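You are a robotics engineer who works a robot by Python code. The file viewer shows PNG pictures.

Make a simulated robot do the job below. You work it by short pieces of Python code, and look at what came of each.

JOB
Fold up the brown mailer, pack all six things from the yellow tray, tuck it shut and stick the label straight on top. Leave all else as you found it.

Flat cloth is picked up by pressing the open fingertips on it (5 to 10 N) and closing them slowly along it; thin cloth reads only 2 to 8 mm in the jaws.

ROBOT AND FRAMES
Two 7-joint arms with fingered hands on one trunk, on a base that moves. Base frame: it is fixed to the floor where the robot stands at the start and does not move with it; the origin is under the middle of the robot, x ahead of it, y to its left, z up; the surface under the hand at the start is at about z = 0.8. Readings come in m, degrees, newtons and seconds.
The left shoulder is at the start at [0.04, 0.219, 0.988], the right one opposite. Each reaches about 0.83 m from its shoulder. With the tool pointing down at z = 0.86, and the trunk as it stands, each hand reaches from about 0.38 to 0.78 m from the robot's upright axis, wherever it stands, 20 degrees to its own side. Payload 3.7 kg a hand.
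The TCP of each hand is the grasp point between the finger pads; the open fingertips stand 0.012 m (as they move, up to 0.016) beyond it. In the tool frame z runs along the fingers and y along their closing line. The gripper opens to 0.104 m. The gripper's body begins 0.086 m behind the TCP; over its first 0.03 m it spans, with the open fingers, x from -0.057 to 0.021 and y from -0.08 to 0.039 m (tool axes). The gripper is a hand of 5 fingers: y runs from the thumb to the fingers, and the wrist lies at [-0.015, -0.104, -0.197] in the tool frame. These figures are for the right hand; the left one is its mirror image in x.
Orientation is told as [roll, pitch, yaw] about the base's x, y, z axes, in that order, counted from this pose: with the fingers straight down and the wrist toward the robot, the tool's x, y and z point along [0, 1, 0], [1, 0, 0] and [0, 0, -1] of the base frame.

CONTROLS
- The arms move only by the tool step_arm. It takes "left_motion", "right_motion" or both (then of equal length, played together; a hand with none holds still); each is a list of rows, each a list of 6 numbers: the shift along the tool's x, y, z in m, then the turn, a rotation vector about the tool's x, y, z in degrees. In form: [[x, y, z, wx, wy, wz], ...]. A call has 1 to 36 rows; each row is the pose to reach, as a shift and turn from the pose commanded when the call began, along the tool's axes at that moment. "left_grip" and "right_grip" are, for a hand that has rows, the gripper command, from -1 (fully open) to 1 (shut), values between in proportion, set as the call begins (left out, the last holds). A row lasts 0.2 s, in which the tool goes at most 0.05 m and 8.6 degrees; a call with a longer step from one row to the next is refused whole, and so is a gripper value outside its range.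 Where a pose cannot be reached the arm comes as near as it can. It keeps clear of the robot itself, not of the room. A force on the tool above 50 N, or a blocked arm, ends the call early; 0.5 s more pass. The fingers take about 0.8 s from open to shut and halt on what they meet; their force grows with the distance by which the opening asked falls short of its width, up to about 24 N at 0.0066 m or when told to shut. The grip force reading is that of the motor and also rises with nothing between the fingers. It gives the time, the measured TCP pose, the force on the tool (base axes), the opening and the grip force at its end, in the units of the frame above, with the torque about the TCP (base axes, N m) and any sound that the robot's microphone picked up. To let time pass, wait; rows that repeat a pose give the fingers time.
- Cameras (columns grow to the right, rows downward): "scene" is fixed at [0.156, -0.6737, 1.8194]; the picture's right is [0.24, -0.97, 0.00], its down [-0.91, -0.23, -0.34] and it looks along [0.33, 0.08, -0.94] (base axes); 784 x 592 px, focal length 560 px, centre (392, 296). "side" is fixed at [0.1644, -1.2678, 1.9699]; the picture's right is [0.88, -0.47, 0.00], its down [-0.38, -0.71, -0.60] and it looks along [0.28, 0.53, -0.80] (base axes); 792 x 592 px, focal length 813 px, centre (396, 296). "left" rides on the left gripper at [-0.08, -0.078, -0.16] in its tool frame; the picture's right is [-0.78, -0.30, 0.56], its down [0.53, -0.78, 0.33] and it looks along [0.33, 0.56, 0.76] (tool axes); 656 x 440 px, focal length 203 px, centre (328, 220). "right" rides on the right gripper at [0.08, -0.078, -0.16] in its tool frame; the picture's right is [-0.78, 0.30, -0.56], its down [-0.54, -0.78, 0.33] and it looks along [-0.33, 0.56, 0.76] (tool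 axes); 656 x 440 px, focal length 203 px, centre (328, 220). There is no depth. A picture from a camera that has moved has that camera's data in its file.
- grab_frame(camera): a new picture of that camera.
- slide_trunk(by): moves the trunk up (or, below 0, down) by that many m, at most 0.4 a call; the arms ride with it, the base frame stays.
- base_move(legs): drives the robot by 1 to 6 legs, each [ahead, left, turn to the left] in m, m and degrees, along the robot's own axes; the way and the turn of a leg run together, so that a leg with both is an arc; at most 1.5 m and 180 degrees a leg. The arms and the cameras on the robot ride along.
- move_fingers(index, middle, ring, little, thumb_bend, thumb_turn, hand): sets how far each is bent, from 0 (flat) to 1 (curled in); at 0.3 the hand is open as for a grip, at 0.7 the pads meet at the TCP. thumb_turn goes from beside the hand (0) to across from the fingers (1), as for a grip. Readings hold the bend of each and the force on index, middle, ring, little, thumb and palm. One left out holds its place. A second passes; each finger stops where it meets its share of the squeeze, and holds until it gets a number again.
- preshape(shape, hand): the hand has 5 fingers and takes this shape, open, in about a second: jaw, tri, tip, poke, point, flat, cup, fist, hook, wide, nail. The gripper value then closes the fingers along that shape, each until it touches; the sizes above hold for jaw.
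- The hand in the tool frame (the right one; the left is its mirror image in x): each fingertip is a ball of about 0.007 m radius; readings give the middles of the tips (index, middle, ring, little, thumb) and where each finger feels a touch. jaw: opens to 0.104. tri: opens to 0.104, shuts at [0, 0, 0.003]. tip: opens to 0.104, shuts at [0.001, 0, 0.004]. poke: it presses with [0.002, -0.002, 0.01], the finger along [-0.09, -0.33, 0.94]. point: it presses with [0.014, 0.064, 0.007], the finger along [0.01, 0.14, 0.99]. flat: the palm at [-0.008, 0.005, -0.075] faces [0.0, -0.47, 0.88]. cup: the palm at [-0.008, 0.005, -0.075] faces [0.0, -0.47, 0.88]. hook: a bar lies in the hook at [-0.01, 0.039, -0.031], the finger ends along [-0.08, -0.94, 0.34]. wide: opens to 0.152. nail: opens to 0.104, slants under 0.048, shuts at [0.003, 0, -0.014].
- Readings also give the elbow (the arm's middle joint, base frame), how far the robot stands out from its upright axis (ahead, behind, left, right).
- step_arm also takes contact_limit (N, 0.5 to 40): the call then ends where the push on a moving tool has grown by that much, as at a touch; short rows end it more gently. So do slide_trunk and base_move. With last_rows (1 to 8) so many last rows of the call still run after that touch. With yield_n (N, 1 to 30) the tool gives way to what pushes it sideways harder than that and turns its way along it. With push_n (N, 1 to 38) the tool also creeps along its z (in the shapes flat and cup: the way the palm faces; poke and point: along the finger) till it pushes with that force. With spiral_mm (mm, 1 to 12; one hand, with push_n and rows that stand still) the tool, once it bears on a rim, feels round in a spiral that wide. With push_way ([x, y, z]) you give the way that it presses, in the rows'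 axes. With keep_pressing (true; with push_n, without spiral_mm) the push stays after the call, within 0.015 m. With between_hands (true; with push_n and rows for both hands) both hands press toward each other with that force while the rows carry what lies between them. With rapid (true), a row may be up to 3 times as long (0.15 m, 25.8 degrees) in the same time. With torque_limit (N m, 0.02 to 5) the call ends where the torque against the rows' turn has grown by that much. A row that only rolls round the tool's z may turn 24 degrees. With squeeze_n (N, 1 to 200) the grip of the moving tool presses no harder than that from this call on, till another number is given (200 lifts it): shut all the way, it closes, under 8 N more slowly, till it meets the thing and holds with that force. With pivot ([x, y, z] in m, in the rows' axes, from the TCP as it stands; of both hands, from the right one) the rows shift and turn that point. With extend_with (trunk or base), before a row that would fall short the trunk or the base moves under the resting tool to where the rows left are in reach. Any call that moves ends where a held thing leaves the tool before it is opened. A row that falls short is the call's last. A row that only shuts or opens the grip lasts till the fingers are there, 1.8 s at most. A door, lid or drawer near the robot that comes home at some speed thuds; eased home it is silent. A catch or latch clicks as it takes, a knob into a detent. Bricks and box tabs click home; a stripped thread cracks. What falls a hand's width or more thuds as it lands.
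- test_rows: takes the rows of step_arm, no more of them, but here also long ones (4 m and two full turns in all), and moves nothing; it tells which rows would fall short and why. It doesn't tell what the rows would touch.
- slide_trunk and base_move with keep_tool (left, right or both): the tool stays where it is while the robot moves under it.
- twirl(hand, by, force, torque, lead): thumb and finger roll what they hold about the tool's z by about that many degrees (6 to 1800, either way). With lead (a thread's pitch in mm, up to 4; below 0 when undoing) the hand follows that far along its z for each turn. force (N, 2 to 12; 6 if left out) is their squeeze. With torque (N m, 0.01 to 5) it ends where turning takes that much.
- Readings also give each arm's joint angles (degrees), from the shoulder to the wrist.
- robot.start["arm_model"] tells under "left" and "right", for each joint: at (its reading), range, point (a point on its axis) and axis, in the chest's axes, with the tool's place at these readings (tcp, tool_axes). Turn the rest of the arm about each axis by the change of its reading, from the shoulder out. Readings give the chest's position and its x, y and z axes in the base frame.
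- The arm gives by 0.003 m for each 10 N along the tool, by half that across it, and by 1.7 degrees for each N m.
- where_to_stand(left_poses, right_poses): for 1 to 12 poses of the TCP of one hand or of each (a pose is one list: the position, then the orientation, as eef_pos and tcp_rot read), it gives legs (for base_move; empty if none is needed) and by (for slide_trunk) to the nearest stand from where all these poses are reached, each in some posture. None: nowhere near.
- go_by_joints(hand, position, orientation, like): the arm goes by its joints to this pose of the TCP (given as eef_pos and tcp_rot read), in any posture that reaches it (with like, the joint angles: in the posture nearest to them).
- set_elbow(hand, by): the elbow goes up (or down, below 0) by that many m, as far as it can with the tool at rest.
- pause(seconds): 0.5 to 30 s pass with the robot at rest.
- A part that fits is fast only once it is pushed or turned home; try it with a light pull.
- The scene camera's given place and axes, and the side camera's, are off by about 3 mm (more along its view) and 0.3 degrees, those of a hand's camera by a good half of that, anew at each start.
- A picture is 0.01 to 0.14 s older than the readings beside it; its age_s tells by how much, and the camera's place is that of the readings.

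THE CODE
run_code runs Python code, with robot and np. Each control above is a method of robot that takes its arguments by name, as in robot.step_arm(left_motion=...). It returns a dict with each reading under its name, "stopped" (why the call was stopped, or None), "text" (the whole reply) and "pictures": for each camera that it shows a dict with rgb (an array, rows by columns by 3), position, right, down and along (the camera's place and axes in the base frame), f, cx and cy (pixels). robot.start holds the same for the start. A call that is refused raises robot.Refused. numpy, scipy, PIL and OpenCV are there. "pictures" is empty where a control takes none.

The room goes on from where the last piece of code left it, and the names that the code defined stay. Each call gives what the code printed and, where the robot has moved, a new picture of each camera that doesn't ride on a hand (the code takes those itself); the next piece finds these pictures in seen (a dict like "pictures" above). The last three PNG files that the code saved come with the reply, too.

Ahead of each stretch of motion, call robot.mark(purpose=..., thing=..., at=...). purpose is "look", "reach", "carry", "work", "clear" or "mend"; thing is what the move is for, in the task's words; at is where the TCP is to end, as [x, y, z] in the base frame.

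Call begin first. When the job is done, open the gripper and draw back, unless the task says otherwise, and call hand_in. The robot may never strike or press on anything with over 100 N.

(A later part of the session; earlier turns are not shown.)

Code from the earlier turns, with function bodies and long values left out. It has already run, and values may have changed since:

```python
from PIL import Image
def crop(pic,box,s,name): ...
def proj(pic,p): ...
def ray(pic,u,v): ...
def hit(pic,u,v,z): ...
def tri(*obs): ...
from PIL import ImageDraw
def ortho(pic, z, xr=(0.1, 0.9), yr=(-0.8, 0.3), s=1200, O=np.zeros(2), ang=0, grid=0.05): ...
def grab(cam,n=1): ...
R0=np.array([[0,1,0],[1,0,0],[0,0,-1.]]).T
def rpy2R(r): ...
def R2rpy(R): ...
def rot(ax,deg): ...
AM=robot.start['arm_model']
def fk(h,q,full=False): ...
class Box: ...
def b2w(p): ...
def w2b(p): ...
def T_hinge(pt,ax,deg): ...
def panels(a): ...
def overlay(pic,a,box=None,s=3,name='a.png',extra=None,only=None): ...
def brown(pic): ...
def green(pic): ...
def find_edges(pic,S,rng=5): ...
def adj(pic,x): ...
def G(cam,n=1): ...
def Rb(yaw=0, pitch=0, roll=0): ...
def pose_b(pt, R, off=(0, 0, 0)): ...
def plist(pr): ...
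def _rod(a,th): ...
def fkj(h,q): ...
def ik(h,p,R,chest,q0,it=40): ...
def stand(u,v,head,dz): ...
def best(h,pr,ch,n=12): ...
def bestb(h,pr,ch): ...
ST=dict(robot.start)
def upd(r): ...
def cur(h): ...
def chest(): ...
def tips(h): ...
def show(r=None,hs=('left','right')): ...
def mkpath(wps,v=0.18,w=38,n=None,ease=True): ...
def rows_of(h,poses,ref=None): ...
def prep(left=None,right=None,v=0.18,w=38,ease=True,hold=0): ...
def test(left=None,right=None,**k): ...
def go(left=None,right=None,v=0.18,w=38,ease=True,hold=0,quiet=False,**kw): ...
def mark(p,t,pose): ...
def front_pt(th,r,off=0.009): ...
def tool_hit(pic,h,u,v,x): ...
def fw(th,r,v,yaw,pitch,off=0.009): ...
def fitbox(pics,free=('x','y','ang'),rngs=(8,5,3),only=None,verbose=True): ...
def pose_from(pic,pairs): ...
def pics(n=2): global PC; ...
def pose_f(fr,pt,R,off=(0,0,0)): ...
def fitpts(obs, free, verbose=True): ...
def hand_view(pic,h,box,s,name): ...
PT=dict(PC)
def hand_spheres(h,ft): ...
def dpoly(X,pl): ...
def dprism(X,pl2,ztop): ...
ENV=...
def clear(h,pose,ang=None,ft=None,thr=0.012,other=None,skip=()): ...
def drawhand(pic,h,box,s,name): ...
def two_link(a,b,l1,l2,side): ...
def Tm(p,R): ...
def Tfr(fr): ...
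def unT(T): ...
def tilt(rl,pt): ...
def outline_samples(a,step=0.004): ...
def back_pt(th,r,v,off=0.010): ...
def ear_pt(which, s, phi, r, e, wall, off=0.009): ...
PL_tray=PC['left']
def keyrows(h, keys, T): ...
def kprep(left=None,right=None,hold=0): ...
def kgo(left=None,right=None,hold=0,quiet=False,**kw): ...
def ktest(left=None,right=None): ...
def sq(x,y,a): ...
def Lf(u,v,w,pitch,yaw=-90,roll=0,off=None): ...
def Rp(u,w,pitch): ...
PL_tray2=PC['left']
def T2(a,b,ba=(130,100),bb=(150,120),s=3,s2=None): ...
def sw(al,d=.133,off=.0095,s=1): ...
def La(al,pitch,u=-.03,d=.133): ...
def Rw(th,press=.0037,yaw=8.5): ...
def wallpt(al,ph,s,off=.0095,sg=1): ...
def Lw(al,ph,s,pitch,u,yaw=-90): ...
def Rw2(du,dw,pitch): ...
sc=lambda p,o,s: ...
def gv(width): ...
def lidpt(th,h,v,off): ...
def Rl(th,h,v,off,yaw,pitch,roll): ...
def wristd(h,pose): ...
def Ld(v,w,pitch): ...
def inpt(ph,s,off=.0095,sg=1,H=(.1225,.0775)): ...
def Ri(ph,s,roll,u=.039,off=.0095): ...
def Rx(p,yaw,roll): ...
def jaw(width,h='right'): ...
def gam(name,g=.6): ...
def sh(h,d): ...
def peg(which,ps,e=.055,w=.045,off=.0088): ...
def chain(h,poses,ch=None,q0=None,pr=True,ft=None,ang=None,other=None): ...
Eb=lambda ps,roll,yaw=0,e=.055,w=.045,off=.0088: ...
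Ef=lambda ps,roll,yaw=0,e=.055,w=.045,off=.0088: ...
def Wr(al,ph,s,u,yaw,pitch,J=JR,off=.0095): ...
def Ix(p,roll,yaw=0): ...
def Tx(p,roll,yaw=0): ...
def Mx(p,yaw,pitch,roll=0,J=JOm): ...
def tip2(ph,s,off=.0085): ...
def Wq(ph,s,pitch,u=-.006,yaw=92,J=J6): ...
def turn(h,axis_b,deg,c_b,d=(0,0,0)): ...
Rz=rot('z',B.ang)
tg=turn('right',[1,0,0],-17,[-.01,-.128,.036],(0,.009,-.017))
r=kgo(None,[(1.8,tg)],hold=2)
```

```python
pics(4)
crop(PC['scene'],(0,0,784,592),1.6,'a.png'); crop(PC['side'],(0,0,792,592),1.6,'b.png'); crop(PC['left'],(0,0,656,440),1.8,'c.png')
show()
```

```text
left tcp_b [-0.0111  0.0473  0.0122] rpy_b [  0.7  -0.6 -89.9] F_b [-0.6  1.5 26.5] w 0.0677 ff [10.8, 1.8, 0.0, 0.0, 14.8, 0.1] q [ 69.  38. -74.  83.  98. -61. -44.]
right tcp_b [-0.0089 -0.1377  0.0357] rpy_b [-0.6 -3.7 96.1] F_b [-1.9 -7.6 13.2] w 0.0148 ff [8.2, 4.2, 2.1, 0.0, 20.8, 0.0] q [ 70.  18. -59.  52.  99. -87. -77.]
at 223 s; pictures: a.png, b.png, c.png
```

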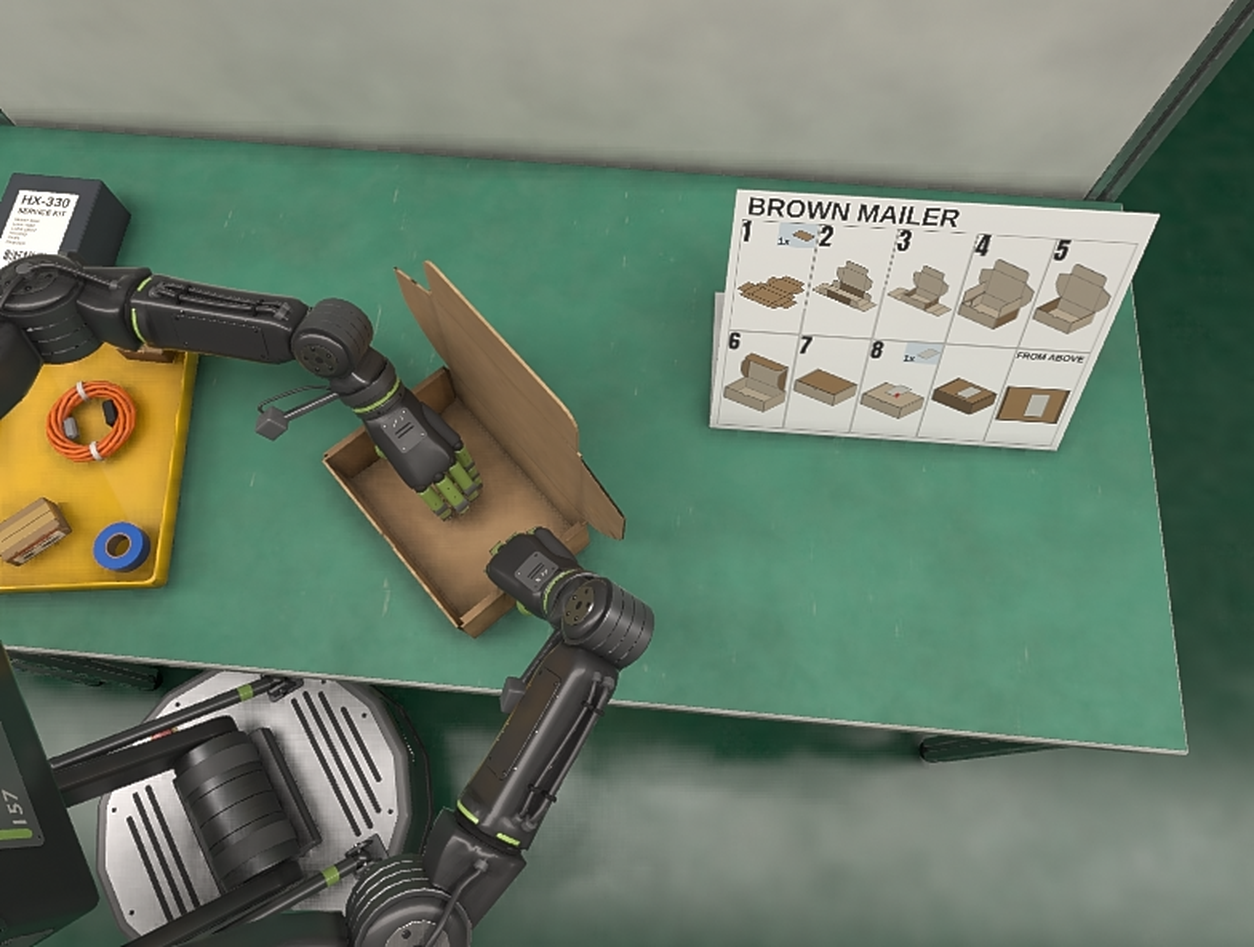

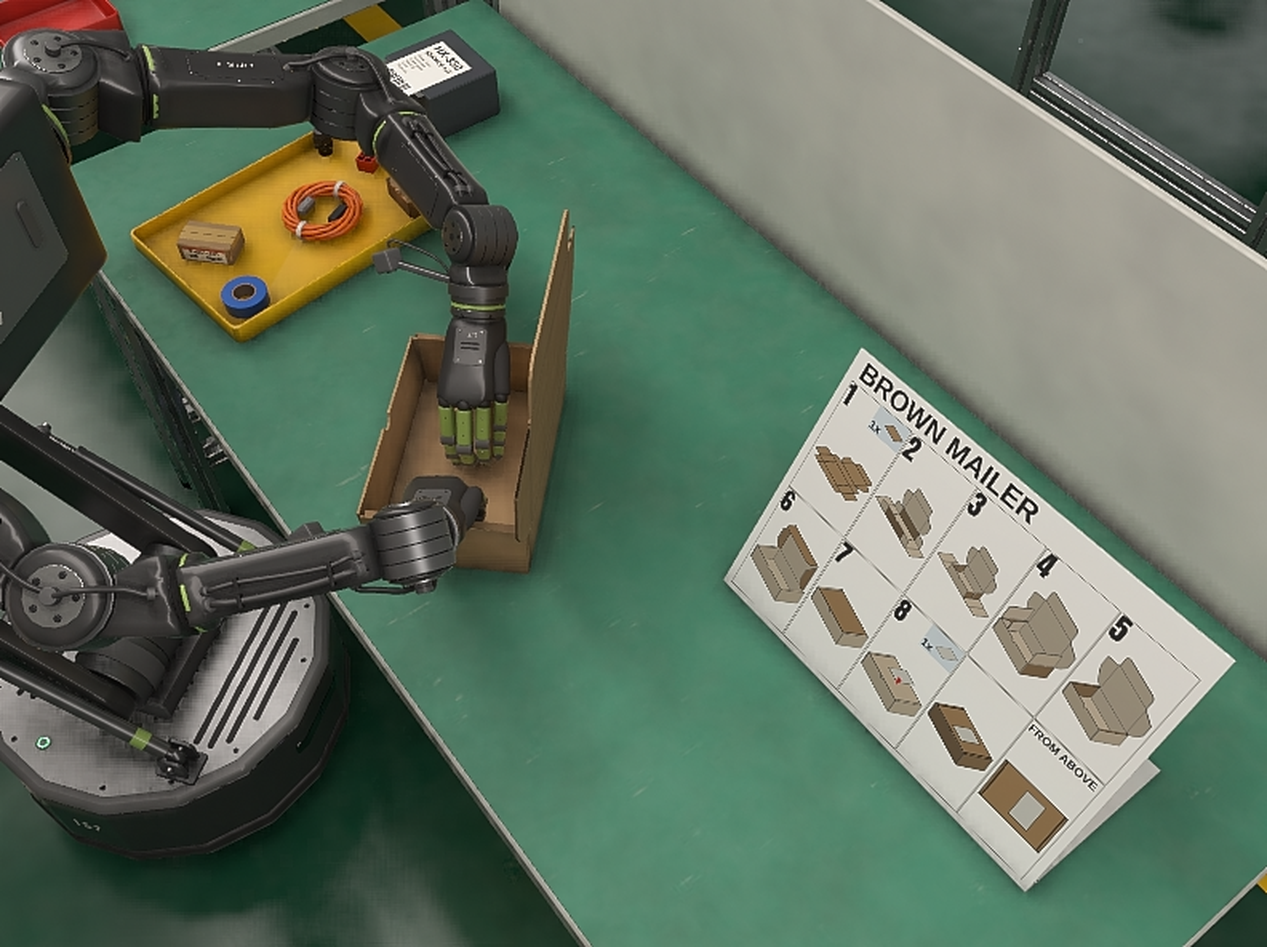

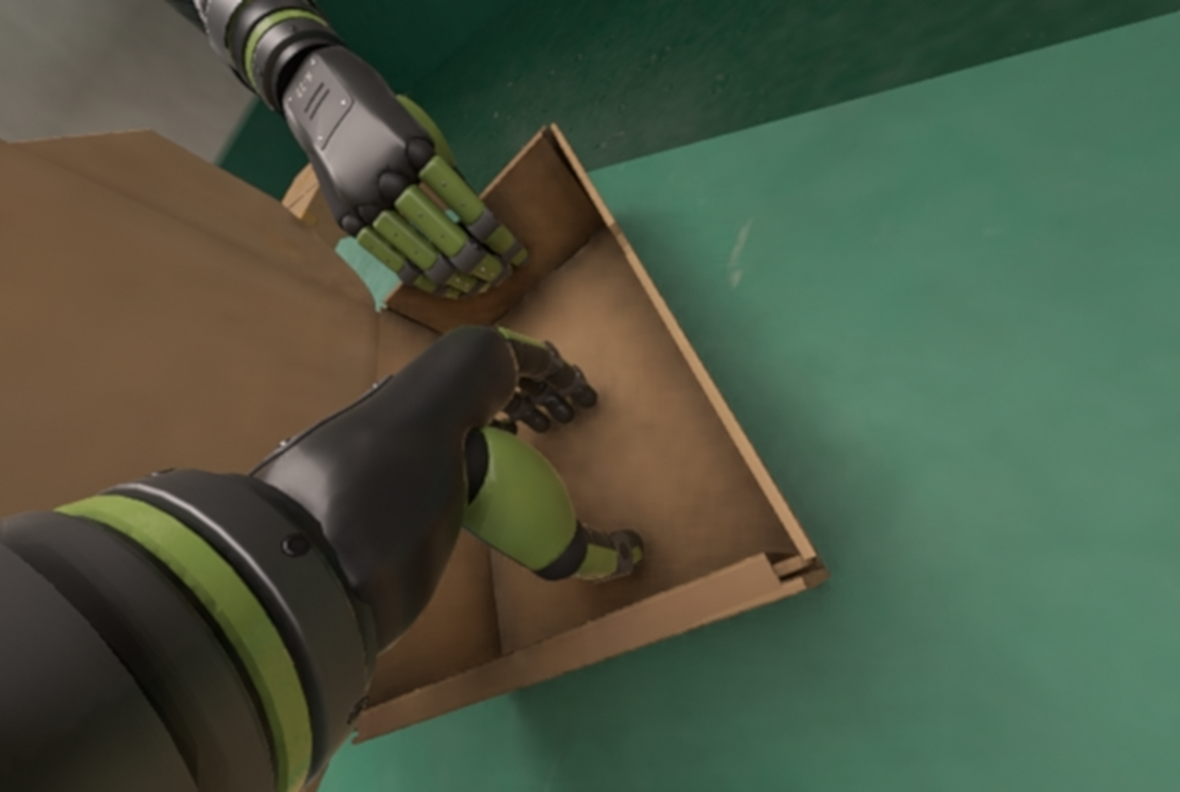

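```python
crop(PT['scene'],(0,180,170,380),6,'a.png'); crop(PT['side'],(75,60,295,220),5.5,'b.png')
print(type(PL_tray), PL_tray['position'], PL_tray2['position'])
im=Image.new('RGB',(1312,880*1)); im.paste(Image.fromarray(PL_tray['rgb']),(0,0)); im.paste(Image.fromarray(PL_tray2['rgb']),(656,0)); im.crop((0,0,1312,440)).save('c.png')
S=lambda p:(PT['scene'],*sc(p,(0,180),6)); D=lambda p:(PT['side'],*sc(p,(75,60),5.5))
for a,b in zip([(472,127),(636,143),(610,248),(438,232)],[(988,245),(1080,325),(995,372),(915,285)]): print('c2',tri(S(a),D(b)))
for a,b in zip([(210,153),(274,127),(305,215),(243,243)],[(858,157),(912,168),(866,235),(812,222)]): print('blk',tri(S(a),D(b)))
print('gland',tri(S((10,245)),D((690,112))))
```

```text
<class 'dict'> [0.411  0.0659 0.9805] [0.513  0.0745 0.9521]
c2 (array([0.53616911, 0.06448405, 0.84548087]), [array([0., 1.]), array([ 0.7, -0.7])])
c2 (array([0.55248898, 0.02145631, 0.83030221]), [array([ 0. , -0.2]), array([-0.1,  0.1])])
c2 (array([0.51515436, 0.01570566, 0.82690834]), [array([ 0., -0.]), array([-0.,  0.])])
c2 (array([0.50443732, 0.06865496, 0.83330151]), [array([ 0.1, -0.1]), array([-0.1,  0.1])])
blk (array([0.51599752, 0.1633754 , 0.8228732 ]), [array([0. , 0.2]), array([ 0.1, -0.1])])
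blk (array([0.53229882, 0.14951326, 0.82042057]), [array([ 0.1, -0.3]), array([-0.2,  0.2])])
blk (array([0.50514895, 0.12917835, 0.81355051]), [array([0. , 0.4]), array([ 0.3, -0.3])])
blk (array([0.48799825, 0.13981471, 0.81917858]), [array([0. , 0.7]), array([ 0.5, -0.4])])
gland (array([0.46084014, 0.19212522, 0.84509126]), [array([0. , 0.3]), array([ 0.2, -0.2])])
at 223 s; pictures: a.png, b.png, c.png
```

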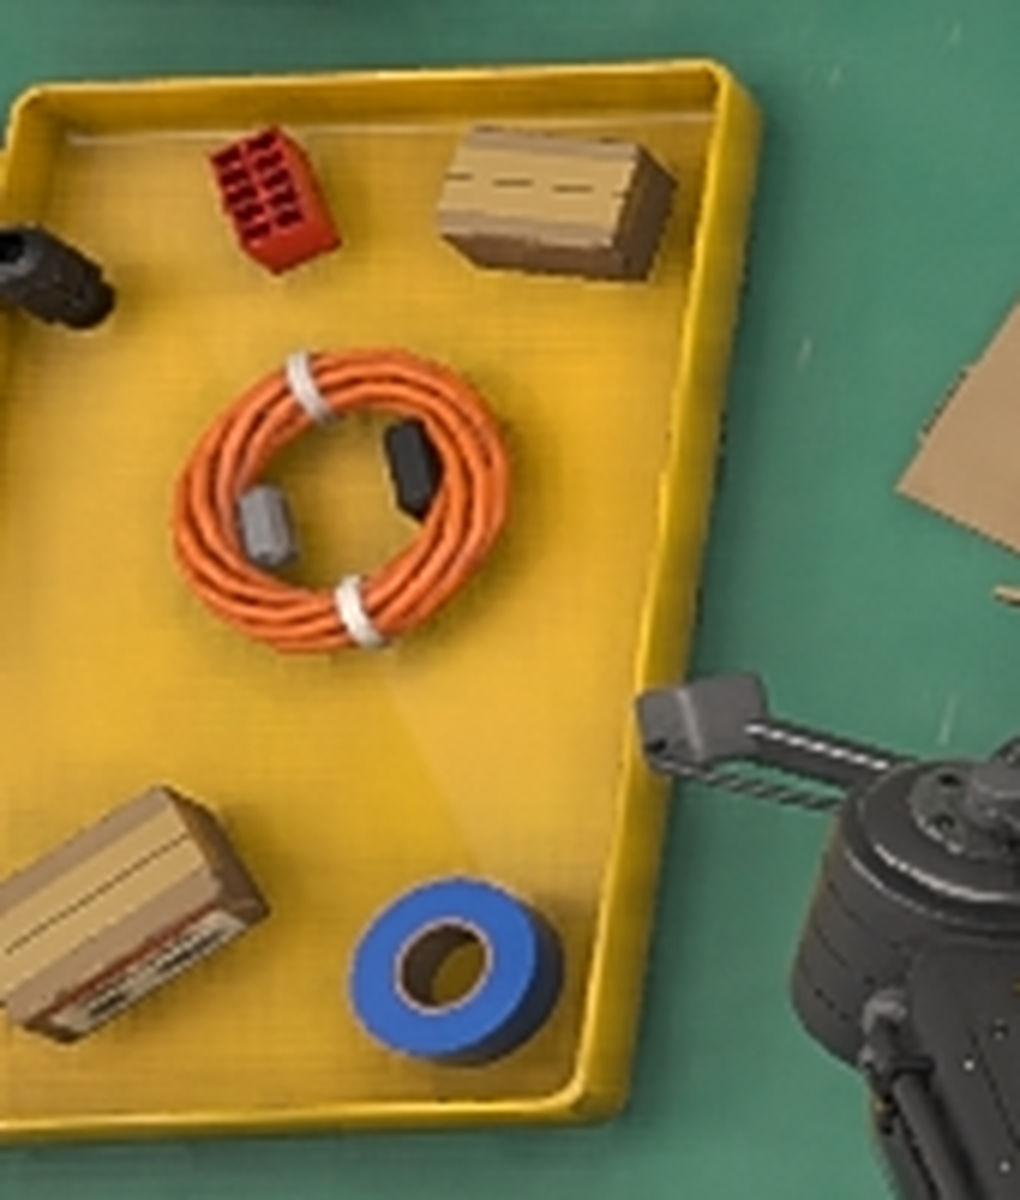

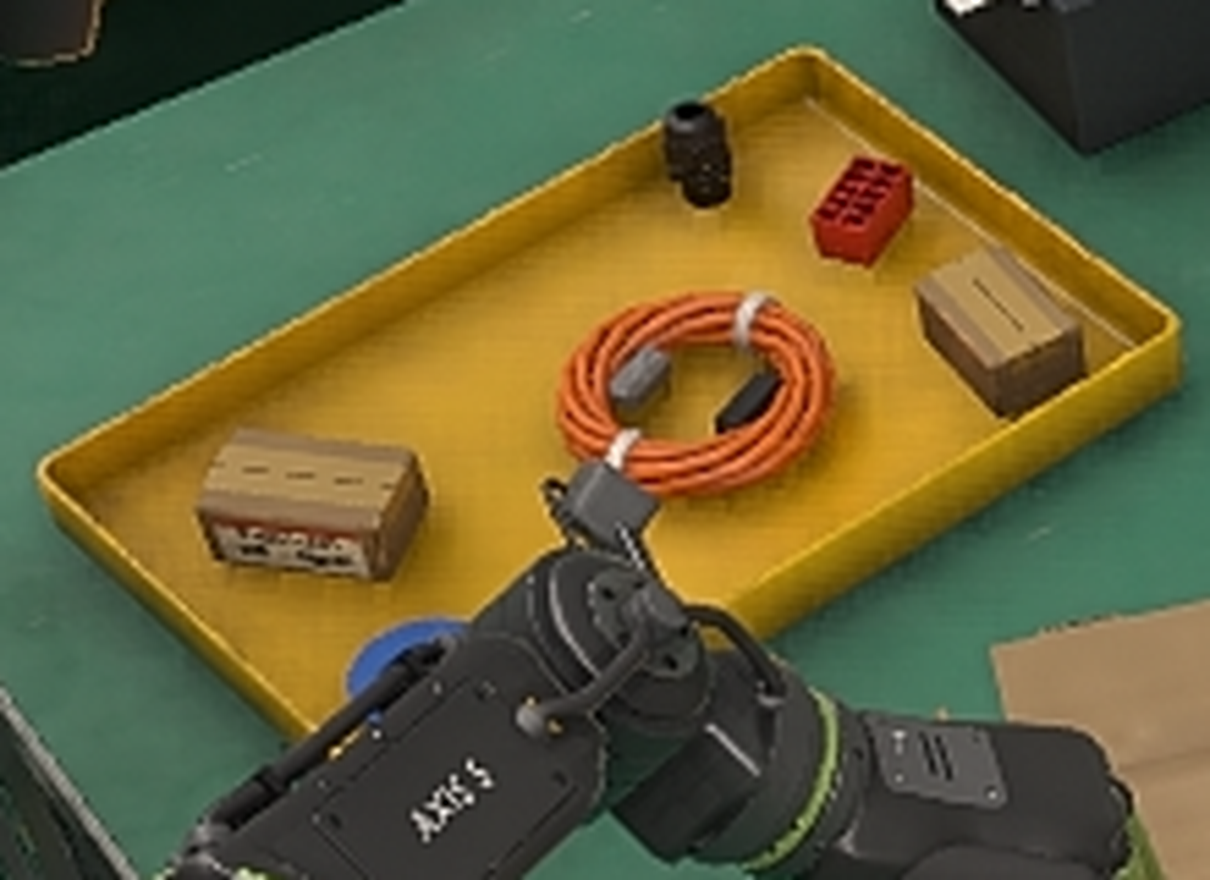

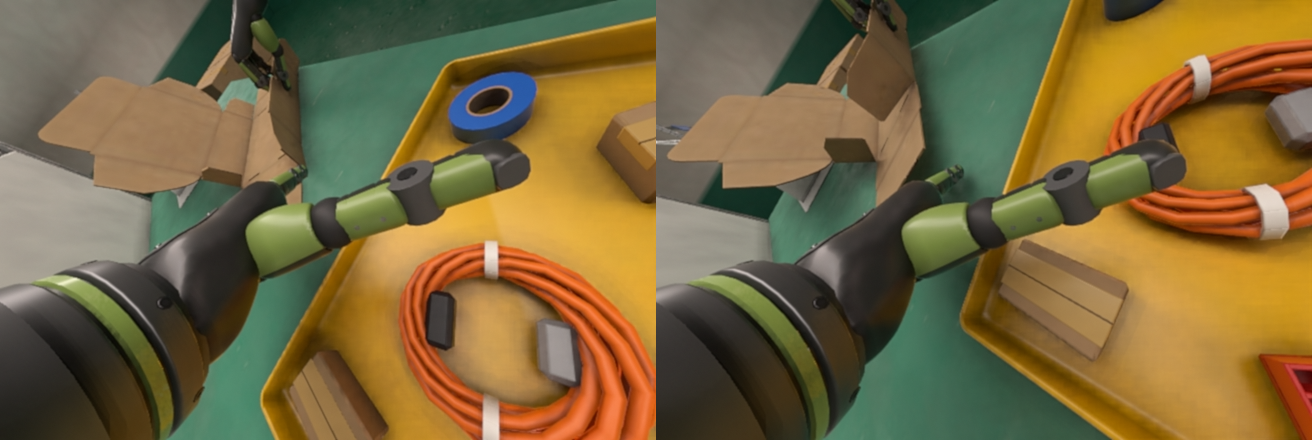

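```python
from scipy.optimize import least_squares
ZT=0.803
def cub(x,y,a,L,W,H,z0=None):
    z0=ZT if z0 is None else z0
    c,s=np.cos(np.radians(a)),np.sin(np.radians(a))
    P=[(x+c*i*L/2-s*j*W/2,y+s*i*L/2+c*j*W/2) for i,j in((1,1),(1,-1),(-1,-1),(-1,1))]
    return np.array([(*p,z0+H) for p in P]+[(*p,z0) for p in P])
def cyl(x,y,r,H,z0=None,n=24):
    z0=ZT if z0 is None else z0
    t=np.linspace(0,2*np.pi,n,endpoint=False); P=np.c_[x+r*np.cos(t),y+r*np.sin(t)]
    return np.r_[np.c_[P,np.full(n,z0+H)],np.c_[P,np.full(n,z0)]]
def ovs(pic,shapes,box,s,name=None):
    im=Image.fromarray(pic['rgb']).crop(box); im=im.resize((int(im.width*s),int(im.height*s)),Image.BICUBIC); d=ImageDraw.Draw(im,'RGBA')
    for X in shapes:
        if np.any((X-pic['position'])@pic['along']<0.01): continue
        uv=(proj(pic,X)-box[:2])*s; n=len(X)//2
        d.line([tuple(x) for x in uv[:n]]+[tuple(uv[0])],fill=(0,255,255,220)); d.line([tuple(x) for x in uv[n:]]+[tuple(uv[n])],fill=(255,0,255,160))
        if n==4:
            for i in range(4): d.line([tuple(uv[i]),tuple(uv[i+4])],fill=(0,255,255,120))
    if name: im.save(name)
    return im
def fitcub(obs,x0):
    def f(x):
        X=cub(*x); return np.concatenate([proj(p,X[i])-[u,v] for i,(p,u,v) in obs])
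    r=least_squares(f,x0,x_scale=[.01,.01,5,.01,.01,.01]); print(np.round(r.x,4),np.round(np.abs(r.fun).max(),2)); return r.x
L2=lambda p:(PL_tray2,p[0]-656,p[1]); L1=lambda p:(PL_tray,*p)
# carton2: a=-86: index0=(+L,+W) => right-far
c2=fitcub([(0,S((638,143))),(1,S((610,248))),(2,S((438,232))),(3,S((470,127))),(4,S((678,180))),(5,S((648,280))),(6,S((478,268))),(0,D((1082,328))),(1,D((997,372))),(2,D((915,285))),(3,D((995,247))),(5,D((1003,418))),(6,D((922,332)))],[.528,.045,-86,.055,.037,.03])
c1=fitcub([(0,S((165,785))),(1,S((215,880))),(2,S((20,1025))),(5,S((268,912))),(6,S((65,1045))),(0,D((415,448))),(1,D((378,528))),(2,D((197,505))),(3,D((237,430))),(5,D((388,582))),(6,D((215,562)))],[.268,.068,-40,.07,.042,.03])
bl=fitcub([(0,S((208,153))),(1,S((274,125))),(2,S((308,215))),(3,S((243,243))),(6,S((343,245))),(7,S((278,275))),(0,D((858,155))),(1,D((912,166))),(2,D((866,232))),(3,D((810,218))),(6,D((870,268))),(7,D((817,257)))],[.51,.145,40,.037,.022,.02])
IT=dict(carton1=cub(*c1),carton2=cub(*c2),block=cub(*bl),tape=cyl(.275,-.035,.0275,.019),coil=cyl(.412,.058,.053,.018),gland=cyl(.461,.192,.0115,.042))
ovs(PT['scene'],IT.values(),(0,180,170,380),6,'a.png'); ovs(PT['side'],IT.values(),(75,60,295,220),5.5,'b.png')
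im=Image.new('RGB',(1600,1100)); im.paste(ovs(PL_tray,IT.values(),(336,0,656,440),2.5),(0,0)); im.paste(ovs(PL_tray2,IT.values(),(336,0,656,440),2.5),(800,0)); im.save('c.png')
```

```text
[ 5.29500e-01  4.75000e-02 -8.05575e+01  5.92000e-02  3.83000e-02
  2.53000e-02] 1.07
[ 2.66900e-01  7.60000e-02 -3.68218e+01  6.87000e-02  4.19000e-02
  2.65000e-02] 1.32
[5.09200e-01 1.42600e-01 4.27333e+01 4.02000e-02 2.29000e-02 1.98000e-02] 0.65
at 223 s; pictures: a.png, b.png, c.png
```

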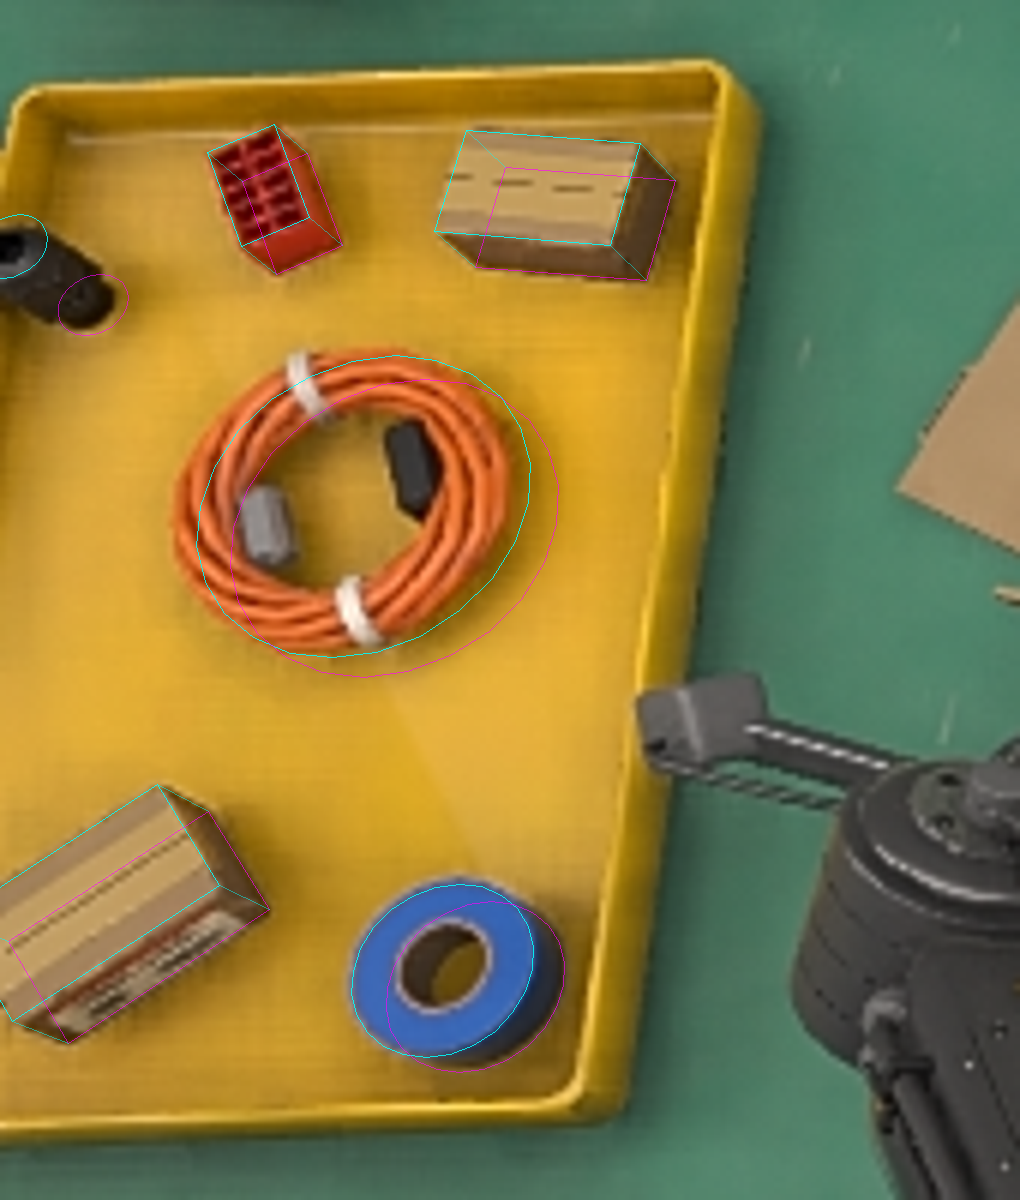

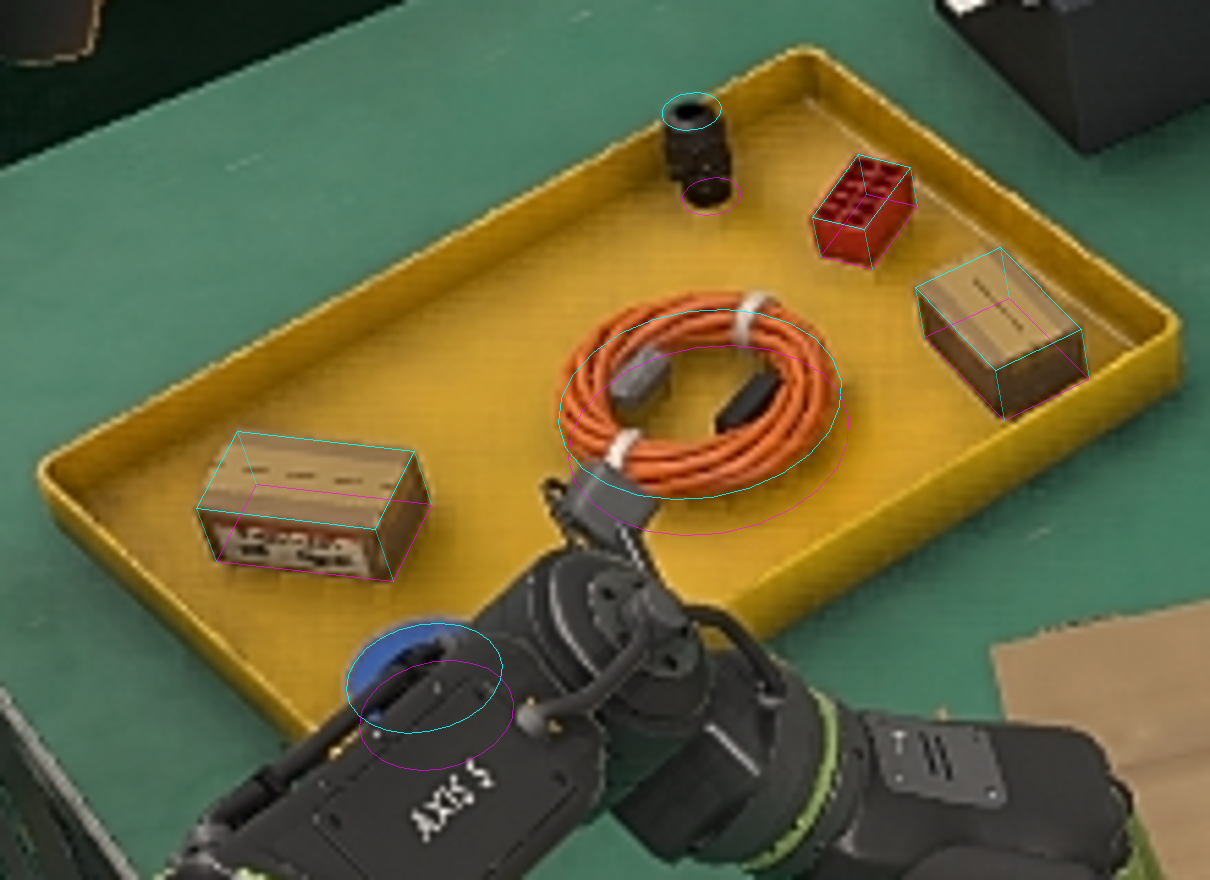

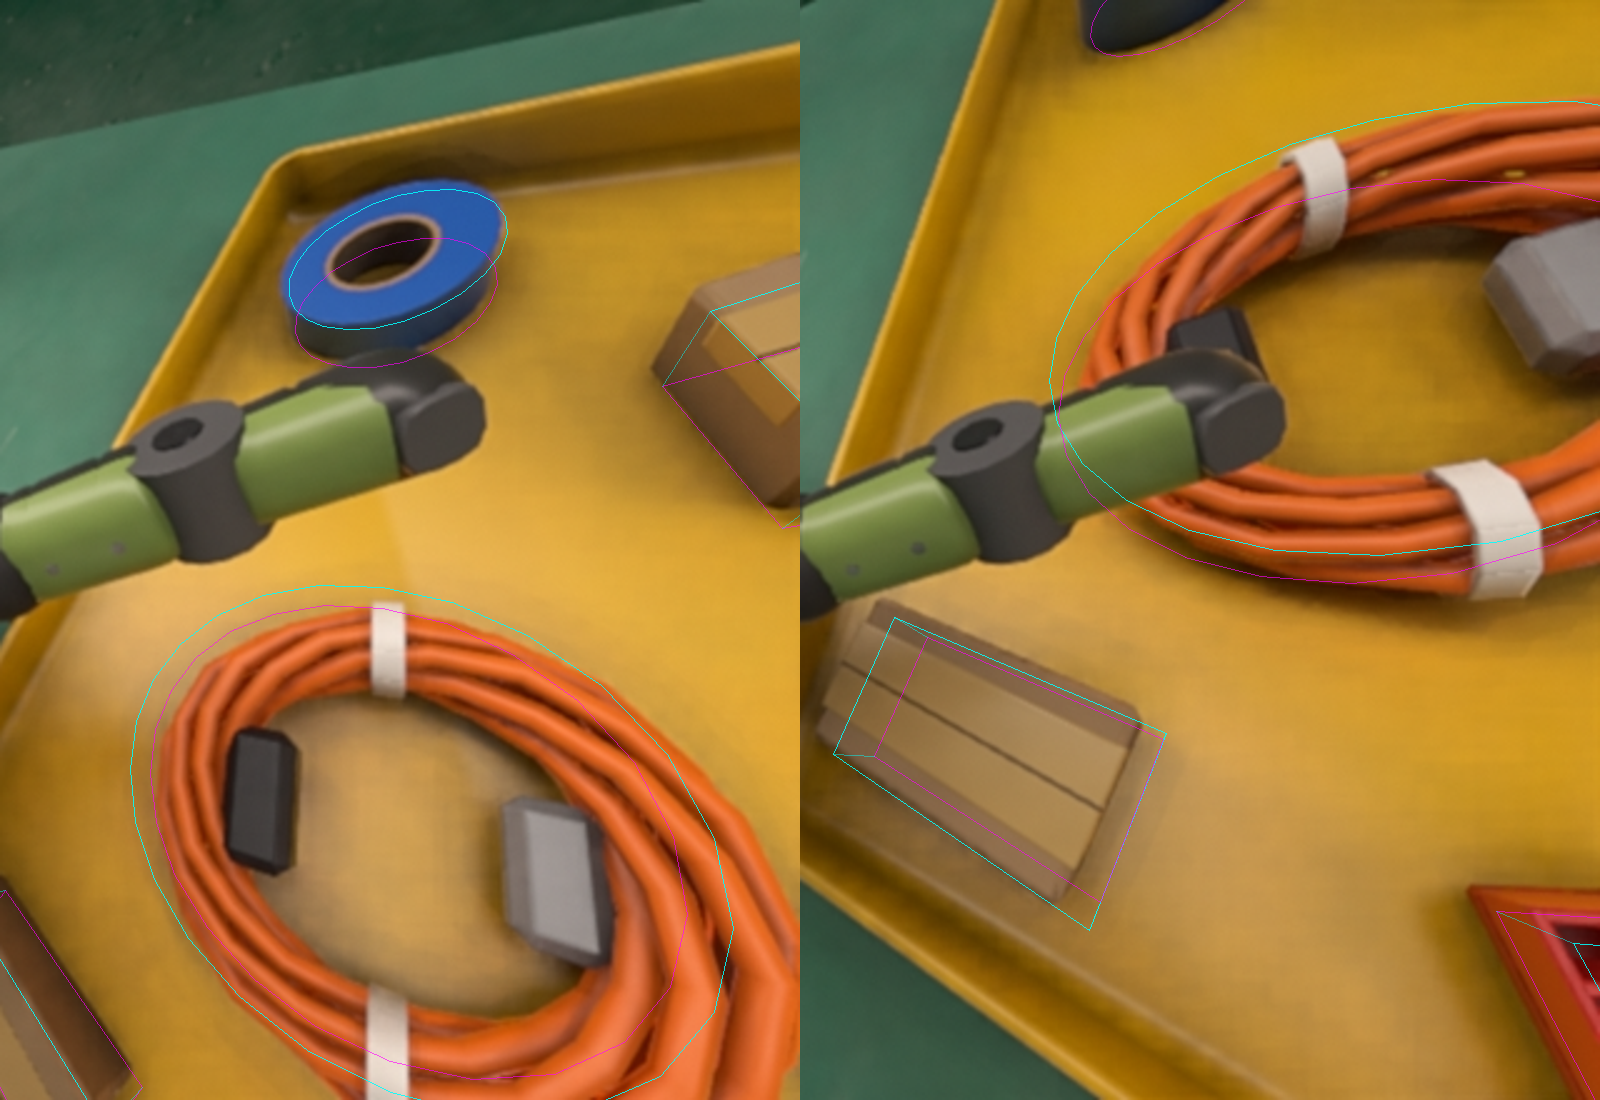

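```python
La=lambda p:(PL_tray,*sc(p,(336,0),2.5)); Lb=lambda p:(PL_tray2,*sc((p[0]-800,p[1]),(336,0),2.5))
c2=fitcub([(0,S((638,143))),(1,S((610,248))),(2,S((438,232))),(3,S((470,127))),(4,S((678,180))),(5,S((648,280))),(6,S((478,268))),(0,D((1082,328))),(1,D((997,372))),(2,D((915,285))),(3,D((995,247))),(5,D((1003,418))),(6,D((922,332))),(1,Lb((878,598))),(2,Lb((1140,710))),(3,Lb((1062,898))),(0,Lb((816,735)))],c2)
c1=fitcub([(0,S((165,785))),(1,S((215,880))),(2,S((20,1025))),(5,S((268,912))),(6,S((65,1045))),(0,D((415,448))),(1,D((378,528))),(2,D((197,505))),(3,D((237,430))),(5,D((388,582))),(6,D((215,562))),(0,La((697,287))),(4,La((652,372))),(7,La((770,505)))][:-1],c1)
print('tape',tri(S((443,966)),La((384,253))))
print('tie far',tri(S((305,380)),D((748,312)),La((388,1040)),Lb((1500,505))))
print('tie near',tri(S((352,603)),D((622,445)),La((389,645)),Lb((1322,180))))
print('grey',tri(S((262,520)),D((640,375)),La((560,880))))
print('black',tri(S((408,465)),D((748,398)),La((256,800))))
print('tray FR',tri(S((718,63)),D((1177,318)),(PL_tray2,961-656,325)))
print('tray FL',tri(S((25,92)),D((805,47))))
print('tray NR',tri(S((578,1100)),La((280,158))))
print('tray NL',hit(PT['side'],*sc((40,470),(75,60),5.5),0.833))
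print('gland base',hit(PT['scene'],*sc((88,303),(0,180),6),0.803),hit(PT['side'],*sc((708,193),(75,60),5.5),0.803))
print('leg',hit(PC['scene'],97,425,0.0)); print([ (k,ST[k]) for k in ST if 'stand' in k or 'robot' in k or 'trunk' in k])
```

```text
[ 5.27600e-01  4.29000e-02 -8.08555e+01  5.78000e-02  3.71000e-02
  3.08000e-02] 2.62
[ 2.58300e-01  5.69000e-02 -4.37966e+01  6.83000e-02  1.16000e-02
  3.91000e-02] 12.32
tape (array([ 0.27560024, -0.03592136,  0.82466144]), [array([-0.2,  0.1]), array([-0.6,  0.4])])
tie far (array([0.44463234, 0.09142521, 0.82600279]), [array([0.2, 0.9]), array([0.2, 0.3]), array([0.3, 8.2]), array([-1.4, -3.7])])
tie near (array([0.37844941, 0.04306159, 0.82506201]), [array([0.3, 0.2]), array([0.8, 0.3]), array([1.1, 0.9]), array([ 3. , -3.7])])
grey (array([0.39786725, 0.08830293, 0.81832682]), [array([0.3, 0.9]), array([-0.1, -0.6]), array([-2.3,  1.2])])
black (array([0.42768775, 0.04715564, 0.82531251]), [array([ 0.2, -0.3]), array([-0.1,  0. ]), array([ 0.7, -0.4])])
tray FR (array([0.58593898, 0.00563852, 0.83242879]), [array([0.1, 0.1]), array([-0.1,  0.1]), array([-0.6,  0.8])])
tray FL (array([0.51887172, 0.22691702, 0.83148954]), [array([0.1, 0.1]), array([ 0.1, -0.1])])
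tray NR (array([ 0.24673016, -0.09688107,  0.83005572]), [array([-0.1,  0.1]), array([-0.4,  0.3])])
tray NL [0.18128379 0.1224048  0.833     ]
gland base [0.46122219 0.19385706 0.803     ] [0.46051885 0.19473035 0.803     ]
leg [0.13841528 0.2987829  0.        ]
[('trunk travel left (down, up)', [-0.338, 0.134]), ('robot x, y, heading', [-0.0162, -0.0755, -43.5]), ('stands out', [0.651, 0.381, 0.474, 0.378])]
at 223 s; pictures: none, as the robot has not moved
```

```python
ZT=0.804
c1=fitcub([(0,S((165,785))),(1,S((215,880))),(2,S((20,1025))),(5,S((268,912))),(6,S((65,1045))),(0,D((415,448))),(1,D((378,528))),(2,D((197,505))),(3,D((237,430))),(5,D((388,582))),(6,D((215,562))),(1,La((697,287))),(5,La((652,372))),(4,La((770,505)))],[.267,.076,-37,.069,.042,.027])
IT=dict(carton1=cub(*c1),carton2=cub(*c2[:5],.029),block=cub(*bl),tape=cyl(.2756,-.036,.028,.020),coil=cyl(.4115,.067,.052,.022),gland=cyl(.461,.193,.012,.042))
TR=np.array([(0.5875,0.004),(0.245,-0.0985),(0.179,0.1235),(0.520,0.228)])
for k in('tray','carton1','carton2','block','gland'): ENV.pop(k,None)
def setenv(IT):
    for k in list(ENV):
        if k not in('disp','table'): ENV.pop(k)
    ENV['trayfloor']=([tuple(p) for p in TR],ZT)
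    c=TR.mean(0)
    for i in range(4):
        a,b=TR[i],TR[(i+1)%4]; n=np.array([-(b-a)[1],(b-a)[0]]); n/=np.linalg.norm(n); n*=np.sign(n@(c-a))
        ENV['rim%d'%i]=([tuple(a-n*.0015),tuple(b-n*.0015),tuple(b+n*.002),tuple(a+n*.002)],0.833)
    for k,X in IT.items():
        n=len(X)//2; ENV[k]=([tuple(p[:2]) for p in X[:n:(1 if n==4 else 2)]],X[0,2])
setenv(IT)
def Rw(yaw,pitch=0,roll=0): return rot('z',yaw)@rot('x',roll)@rot('y',pitch)@R0
def wstand(x,y,hd,z=1.10): return np.array([x,y,z]),rot('z',hd)
print(chest()); print(AM['left']['range'],AM['right']['range'])
def wd(h,pose,ch):
    m=np.array([1 if h=='right' else -1,1,1.]); W=pose[0]+pose[1]@(np.array([-.015,-.104,-.197])*m); S_=ch[0]+ch[1]@np.array([.04,(.219 if h=='left' else -.219),0]); return round(float(np.linalg.norm(W-S_)),3)
def chk(h,poses,ch,q0=None,names=None):
    q=np.array(ST[h+'_joint angles'] if q0 is None else q0,float); prev=poses[0]
    q,e,_=ik(h,*prev,ch,q,it=120)
    for i,p in enumerate(poses):
        emax=0
        for x in mkpath([prev,p],.2,40,ease=False): q,e,ps=ik(h,*x,ch,q); emax=max(emax,e)
        prev=p; el=(ps[3]-ch[0])@ch[1]; wr=(ps[5]-ch[0])@ch[1]
        print(names[i] if names else i,np.round(q),'err %.4f'%emax,wd(h,p,ch),'elbow',np.round(el,2),'wrist',np.round(wr,2))
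    return q
up=lambda p,d:(p[0]+[0,0,d],p[1])
for st in[(-0.016,-0.0755,-15),(-0.05,-0.09,-15)]:
    ch=wstand(*st); print(st)
    chk('right',[pose_b([-.01,-.138,.14],Rb(96)),(np.array([.266,.074,.93]),Rw(53)),(np.array([.266,.074,.82]),Rw(53)),pose_b([.022,-.06,.14],Rb(90)),pose_b([.022,-.06,.016],Rb(90)),(np.array([.2756,-.036,.818]),Rw(72))],ch)
    chk('left',[pose_b([-.01,.047,.14],Rb(-90)),(np.array([.445,.091,.93]),Rw(36)),(np.array([.445,.091,.818]),Rw(36)),pose_b([.022,.0,.14],Rb(-60)),pose_b([.022,0,.014],Rb(-60)),(np.array([.528,.043,.82]),Rw(9)),pose_b([.02,-.055,.05],Rb(-90)),(np.array([.509,.143,.815]),Rw(-47)),(np.array([.461,.193,.835]),Rw(17))],ch)
```

```text
[ 2.65100e-01  7.18000e-02 -3.64921e+01  6.76000e-02  4.13000e-02
  2.91000e-02] 2.07
(array([-0.0173, -0.0755,  1.102 ]), array([[ 7.227e-01,  6.912e-01, -2.100e-03],
       [-6.912e-01,  7.227e-01,  6.000e-04],
       [ 2.000e-03,  1.000e-03,  1.000e+00]]))
[[-66.0, 170.0], [-23.0, 147.0], [-147.0, 147.0], [2.0, 144.0], [-164.0, 164.0], [-115.0, 115.0], [-172.0, 172.0]] [[-66.0, 170.0], [-23.0, 147.0], [-147.0, 147.0], [2.0, 144.0], [-164.0, 164.0], [-115.0, 115.0], [-172.0, 172.0]]
(-0.016, -0.0755, -15)
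0 [ 63.  66. -46.  90. 110. -88. -54.] err 0.0000 0.457 elbow [ 0.17 -0.5  -0.05] wrist [ 0.44 -0.43  0.04]
1 [ 76. -12. -77. 112.  54. -86.  50.] err 0.0000 0.375 elbow [ 0.34 -0.13 -0.07] wrist [0.21 0.11 0.03]
2 [ 66.  -8. -92. 110.  40. -75.  50.] err 0.0000 0.384 elbow [ 0.32 -0.15 -0.12] wrist [ 0.21  0.11 -0.08]
3 [ 81.  58. -69.  86. 110. -76. -45.] err 0.0000 0.473 elbow [ 0.22 -0.48 -0.02] wrist [ 0.49 -0.37  0.04]
4 [ 67.  58. -73.  84. 108. -62. -54.] err 0.0000 0.479 elbow [ 0.21 -0.47 -0.06] wrist [ 0.49 -0.37 -0.08]
5 [ 68.  15. -87. 120.  59. -62.  18.] err 0.0000 0.342 elbow [ 0.33 -0.28 -0.12] wrist [ 0.28  0.01 -0.08]
0 [ 88. -12. -72.  36. 107. -82. -62.] err 0.0000 0.591 elbow [ 0.35  0.14 -0.  ] wrist [ 0.56 -0.06  0.04]
1 [  92.   59.  -86.  132.   62. -113.  116.] err 0.0001 0.287 elbow [0.22 0.48 0.01] wrist [0.32 0.21 0.03]
2 [  79.   58.  -96.  129.   45. -103.  123.] err 0.0000 0.298 elbow [ 0.22  0.48 -0.04] wrist [ 0.32  0.21 -0.08]
3 [ 90. -13. -80.  43.  98. -63. -25.] err 0.0001 0.581 elbow [0.34 0.13 0.01] wrist [ 0.52 -0.1   0.04]
4 [ 78. -14. -85.  40.  94. -53. -31.] err 0.0000 0.586 elbow [ 0.34  0.12 -0.06] wrist [ 0.52 -0.1  -0.09]
5 [ 83.  55. -97. 115.  43. -79.  92.] err 0.0001 0.363 elbow [ 0.24  0.47 -0.03] wrist [ 0.39  0.23 -0.08]
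6 [ 86. -21. -98.  29. 126. -60. -65.] err 0.0421 0.645 elbow [ 0.33  0.09 -0.04] wrist [ 0.53 -0.12 -0.05]
7 [  97.   80. -115.  108.   89.  -36.   -6.] err 0.0081 0.394 elbow [0.11 0.53 0.  ] wrist [ 0.37  0.41 -0.09]
8 [  98.   85. -114.  131.   42.  -74.   89.] err 0.0000 0.291 elbow [ 0.09  0.54 -0.  ] wrist [ 0.29  0.34 -0.07]
(-0.05, -0.09, -15)
0 [ 66.  60. -48.  86. 107. -88. -53.] err 0.0002 0.473 elbow [ 0.2  -0.48 -0.06] wrist [ 0.47 -0.41  0.04]
1 [ 77. -14. -77. 104.  55. -82.  44.] err 0.0000 0.409 elbow [ 0.34 -0.12 -0.06] wrist [0.24 0.14 0.03]
2 [ 67. -10. -90. 102.  43. -72.  45.] err 0.0000 0.417 elbow [ 0.32 -0.14 -0.12] wrist [ 0.24  0.14 -0.08]
3 [ 80.  51. -67.  80. 107. -77. -45.] err 0.0000 0.494 elbow [ 0.25 -0.45 -0.03] wrist [ 0.52 -0.35  0.04]
4 [ 67.  51. -70.  78. 104. -65. -53.] err 0.0000 0.5 elbow [ 0.24 -0.45 -0.08] wrist [ 0.52 -0.35 -0.08]
5 [ 68.  11. -85. 111.  62. -61.  12.] err 0.0000 0.378 elbow [ 0.33 -0.26 -0.12] wrist [ 0.31  0.03 -0.08]
0 [ 91. -16. -71.  20. 108. -86. -73.] err 0.0001 0.607 elbow [0.34 0.12 0.01] wrist [ 0.59 -0.04  0.04]
1 [  92.   61.  -86.  126.   59. -108.  109.] err 0.0002 0.316 elbow [0.21 0.49 0.01] wrist [0.35 0.23 0.03]
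2 [ 79.  60. -95. 123.  44. -98. 116.] err 0.0000 0.326 elbow [ 0.21  0.48 -0.04] wrist [ 0.35  0.23 -0.08]
3 [ 90. -14. -78.  35. 100. -65. -34.] err 0.0001 0.593 elbow [0.34 0.12 0.01] wrist [ 0.55 -0.08  0.04]
4 [ 78. -16. -82.  31.  97. -56. -41.] err 0.0001 0.598 elbow [ 0.33  0.12 -0.06] wrist [ 0.55 -0.08 -0.09]
5 [ 83.  55. -96. 108.  44. -74.  86.] err 0.0002 0.393 elbow [ 0.24  0.47 -0.03] wrist [ 0.42  0.25 -0.08]
6 [  86.  -21. -100.   25.  131.  -63.  -71.] err 0.0423 0.655 elbow [ 0.33  0.09 -0.04] wrist [ 0.55 -0.1  -0.05]
7 [  94.   76. -112.   99.   98.  -37.  -16.] err 0.0132 0.43 elbow [ 0.13  0.53 -0.  ] wrist [ 0.4   0.44 -0.09]
8 [  97.   83. -112.  123.   45.  -70.   84.] err 0.0000 0.326 elbow [ 0.09  0.53 -0.  ] wrist [ 0.32  0.36 -0.07]
at 223 s; pictures: none, as the robot has not moved
```

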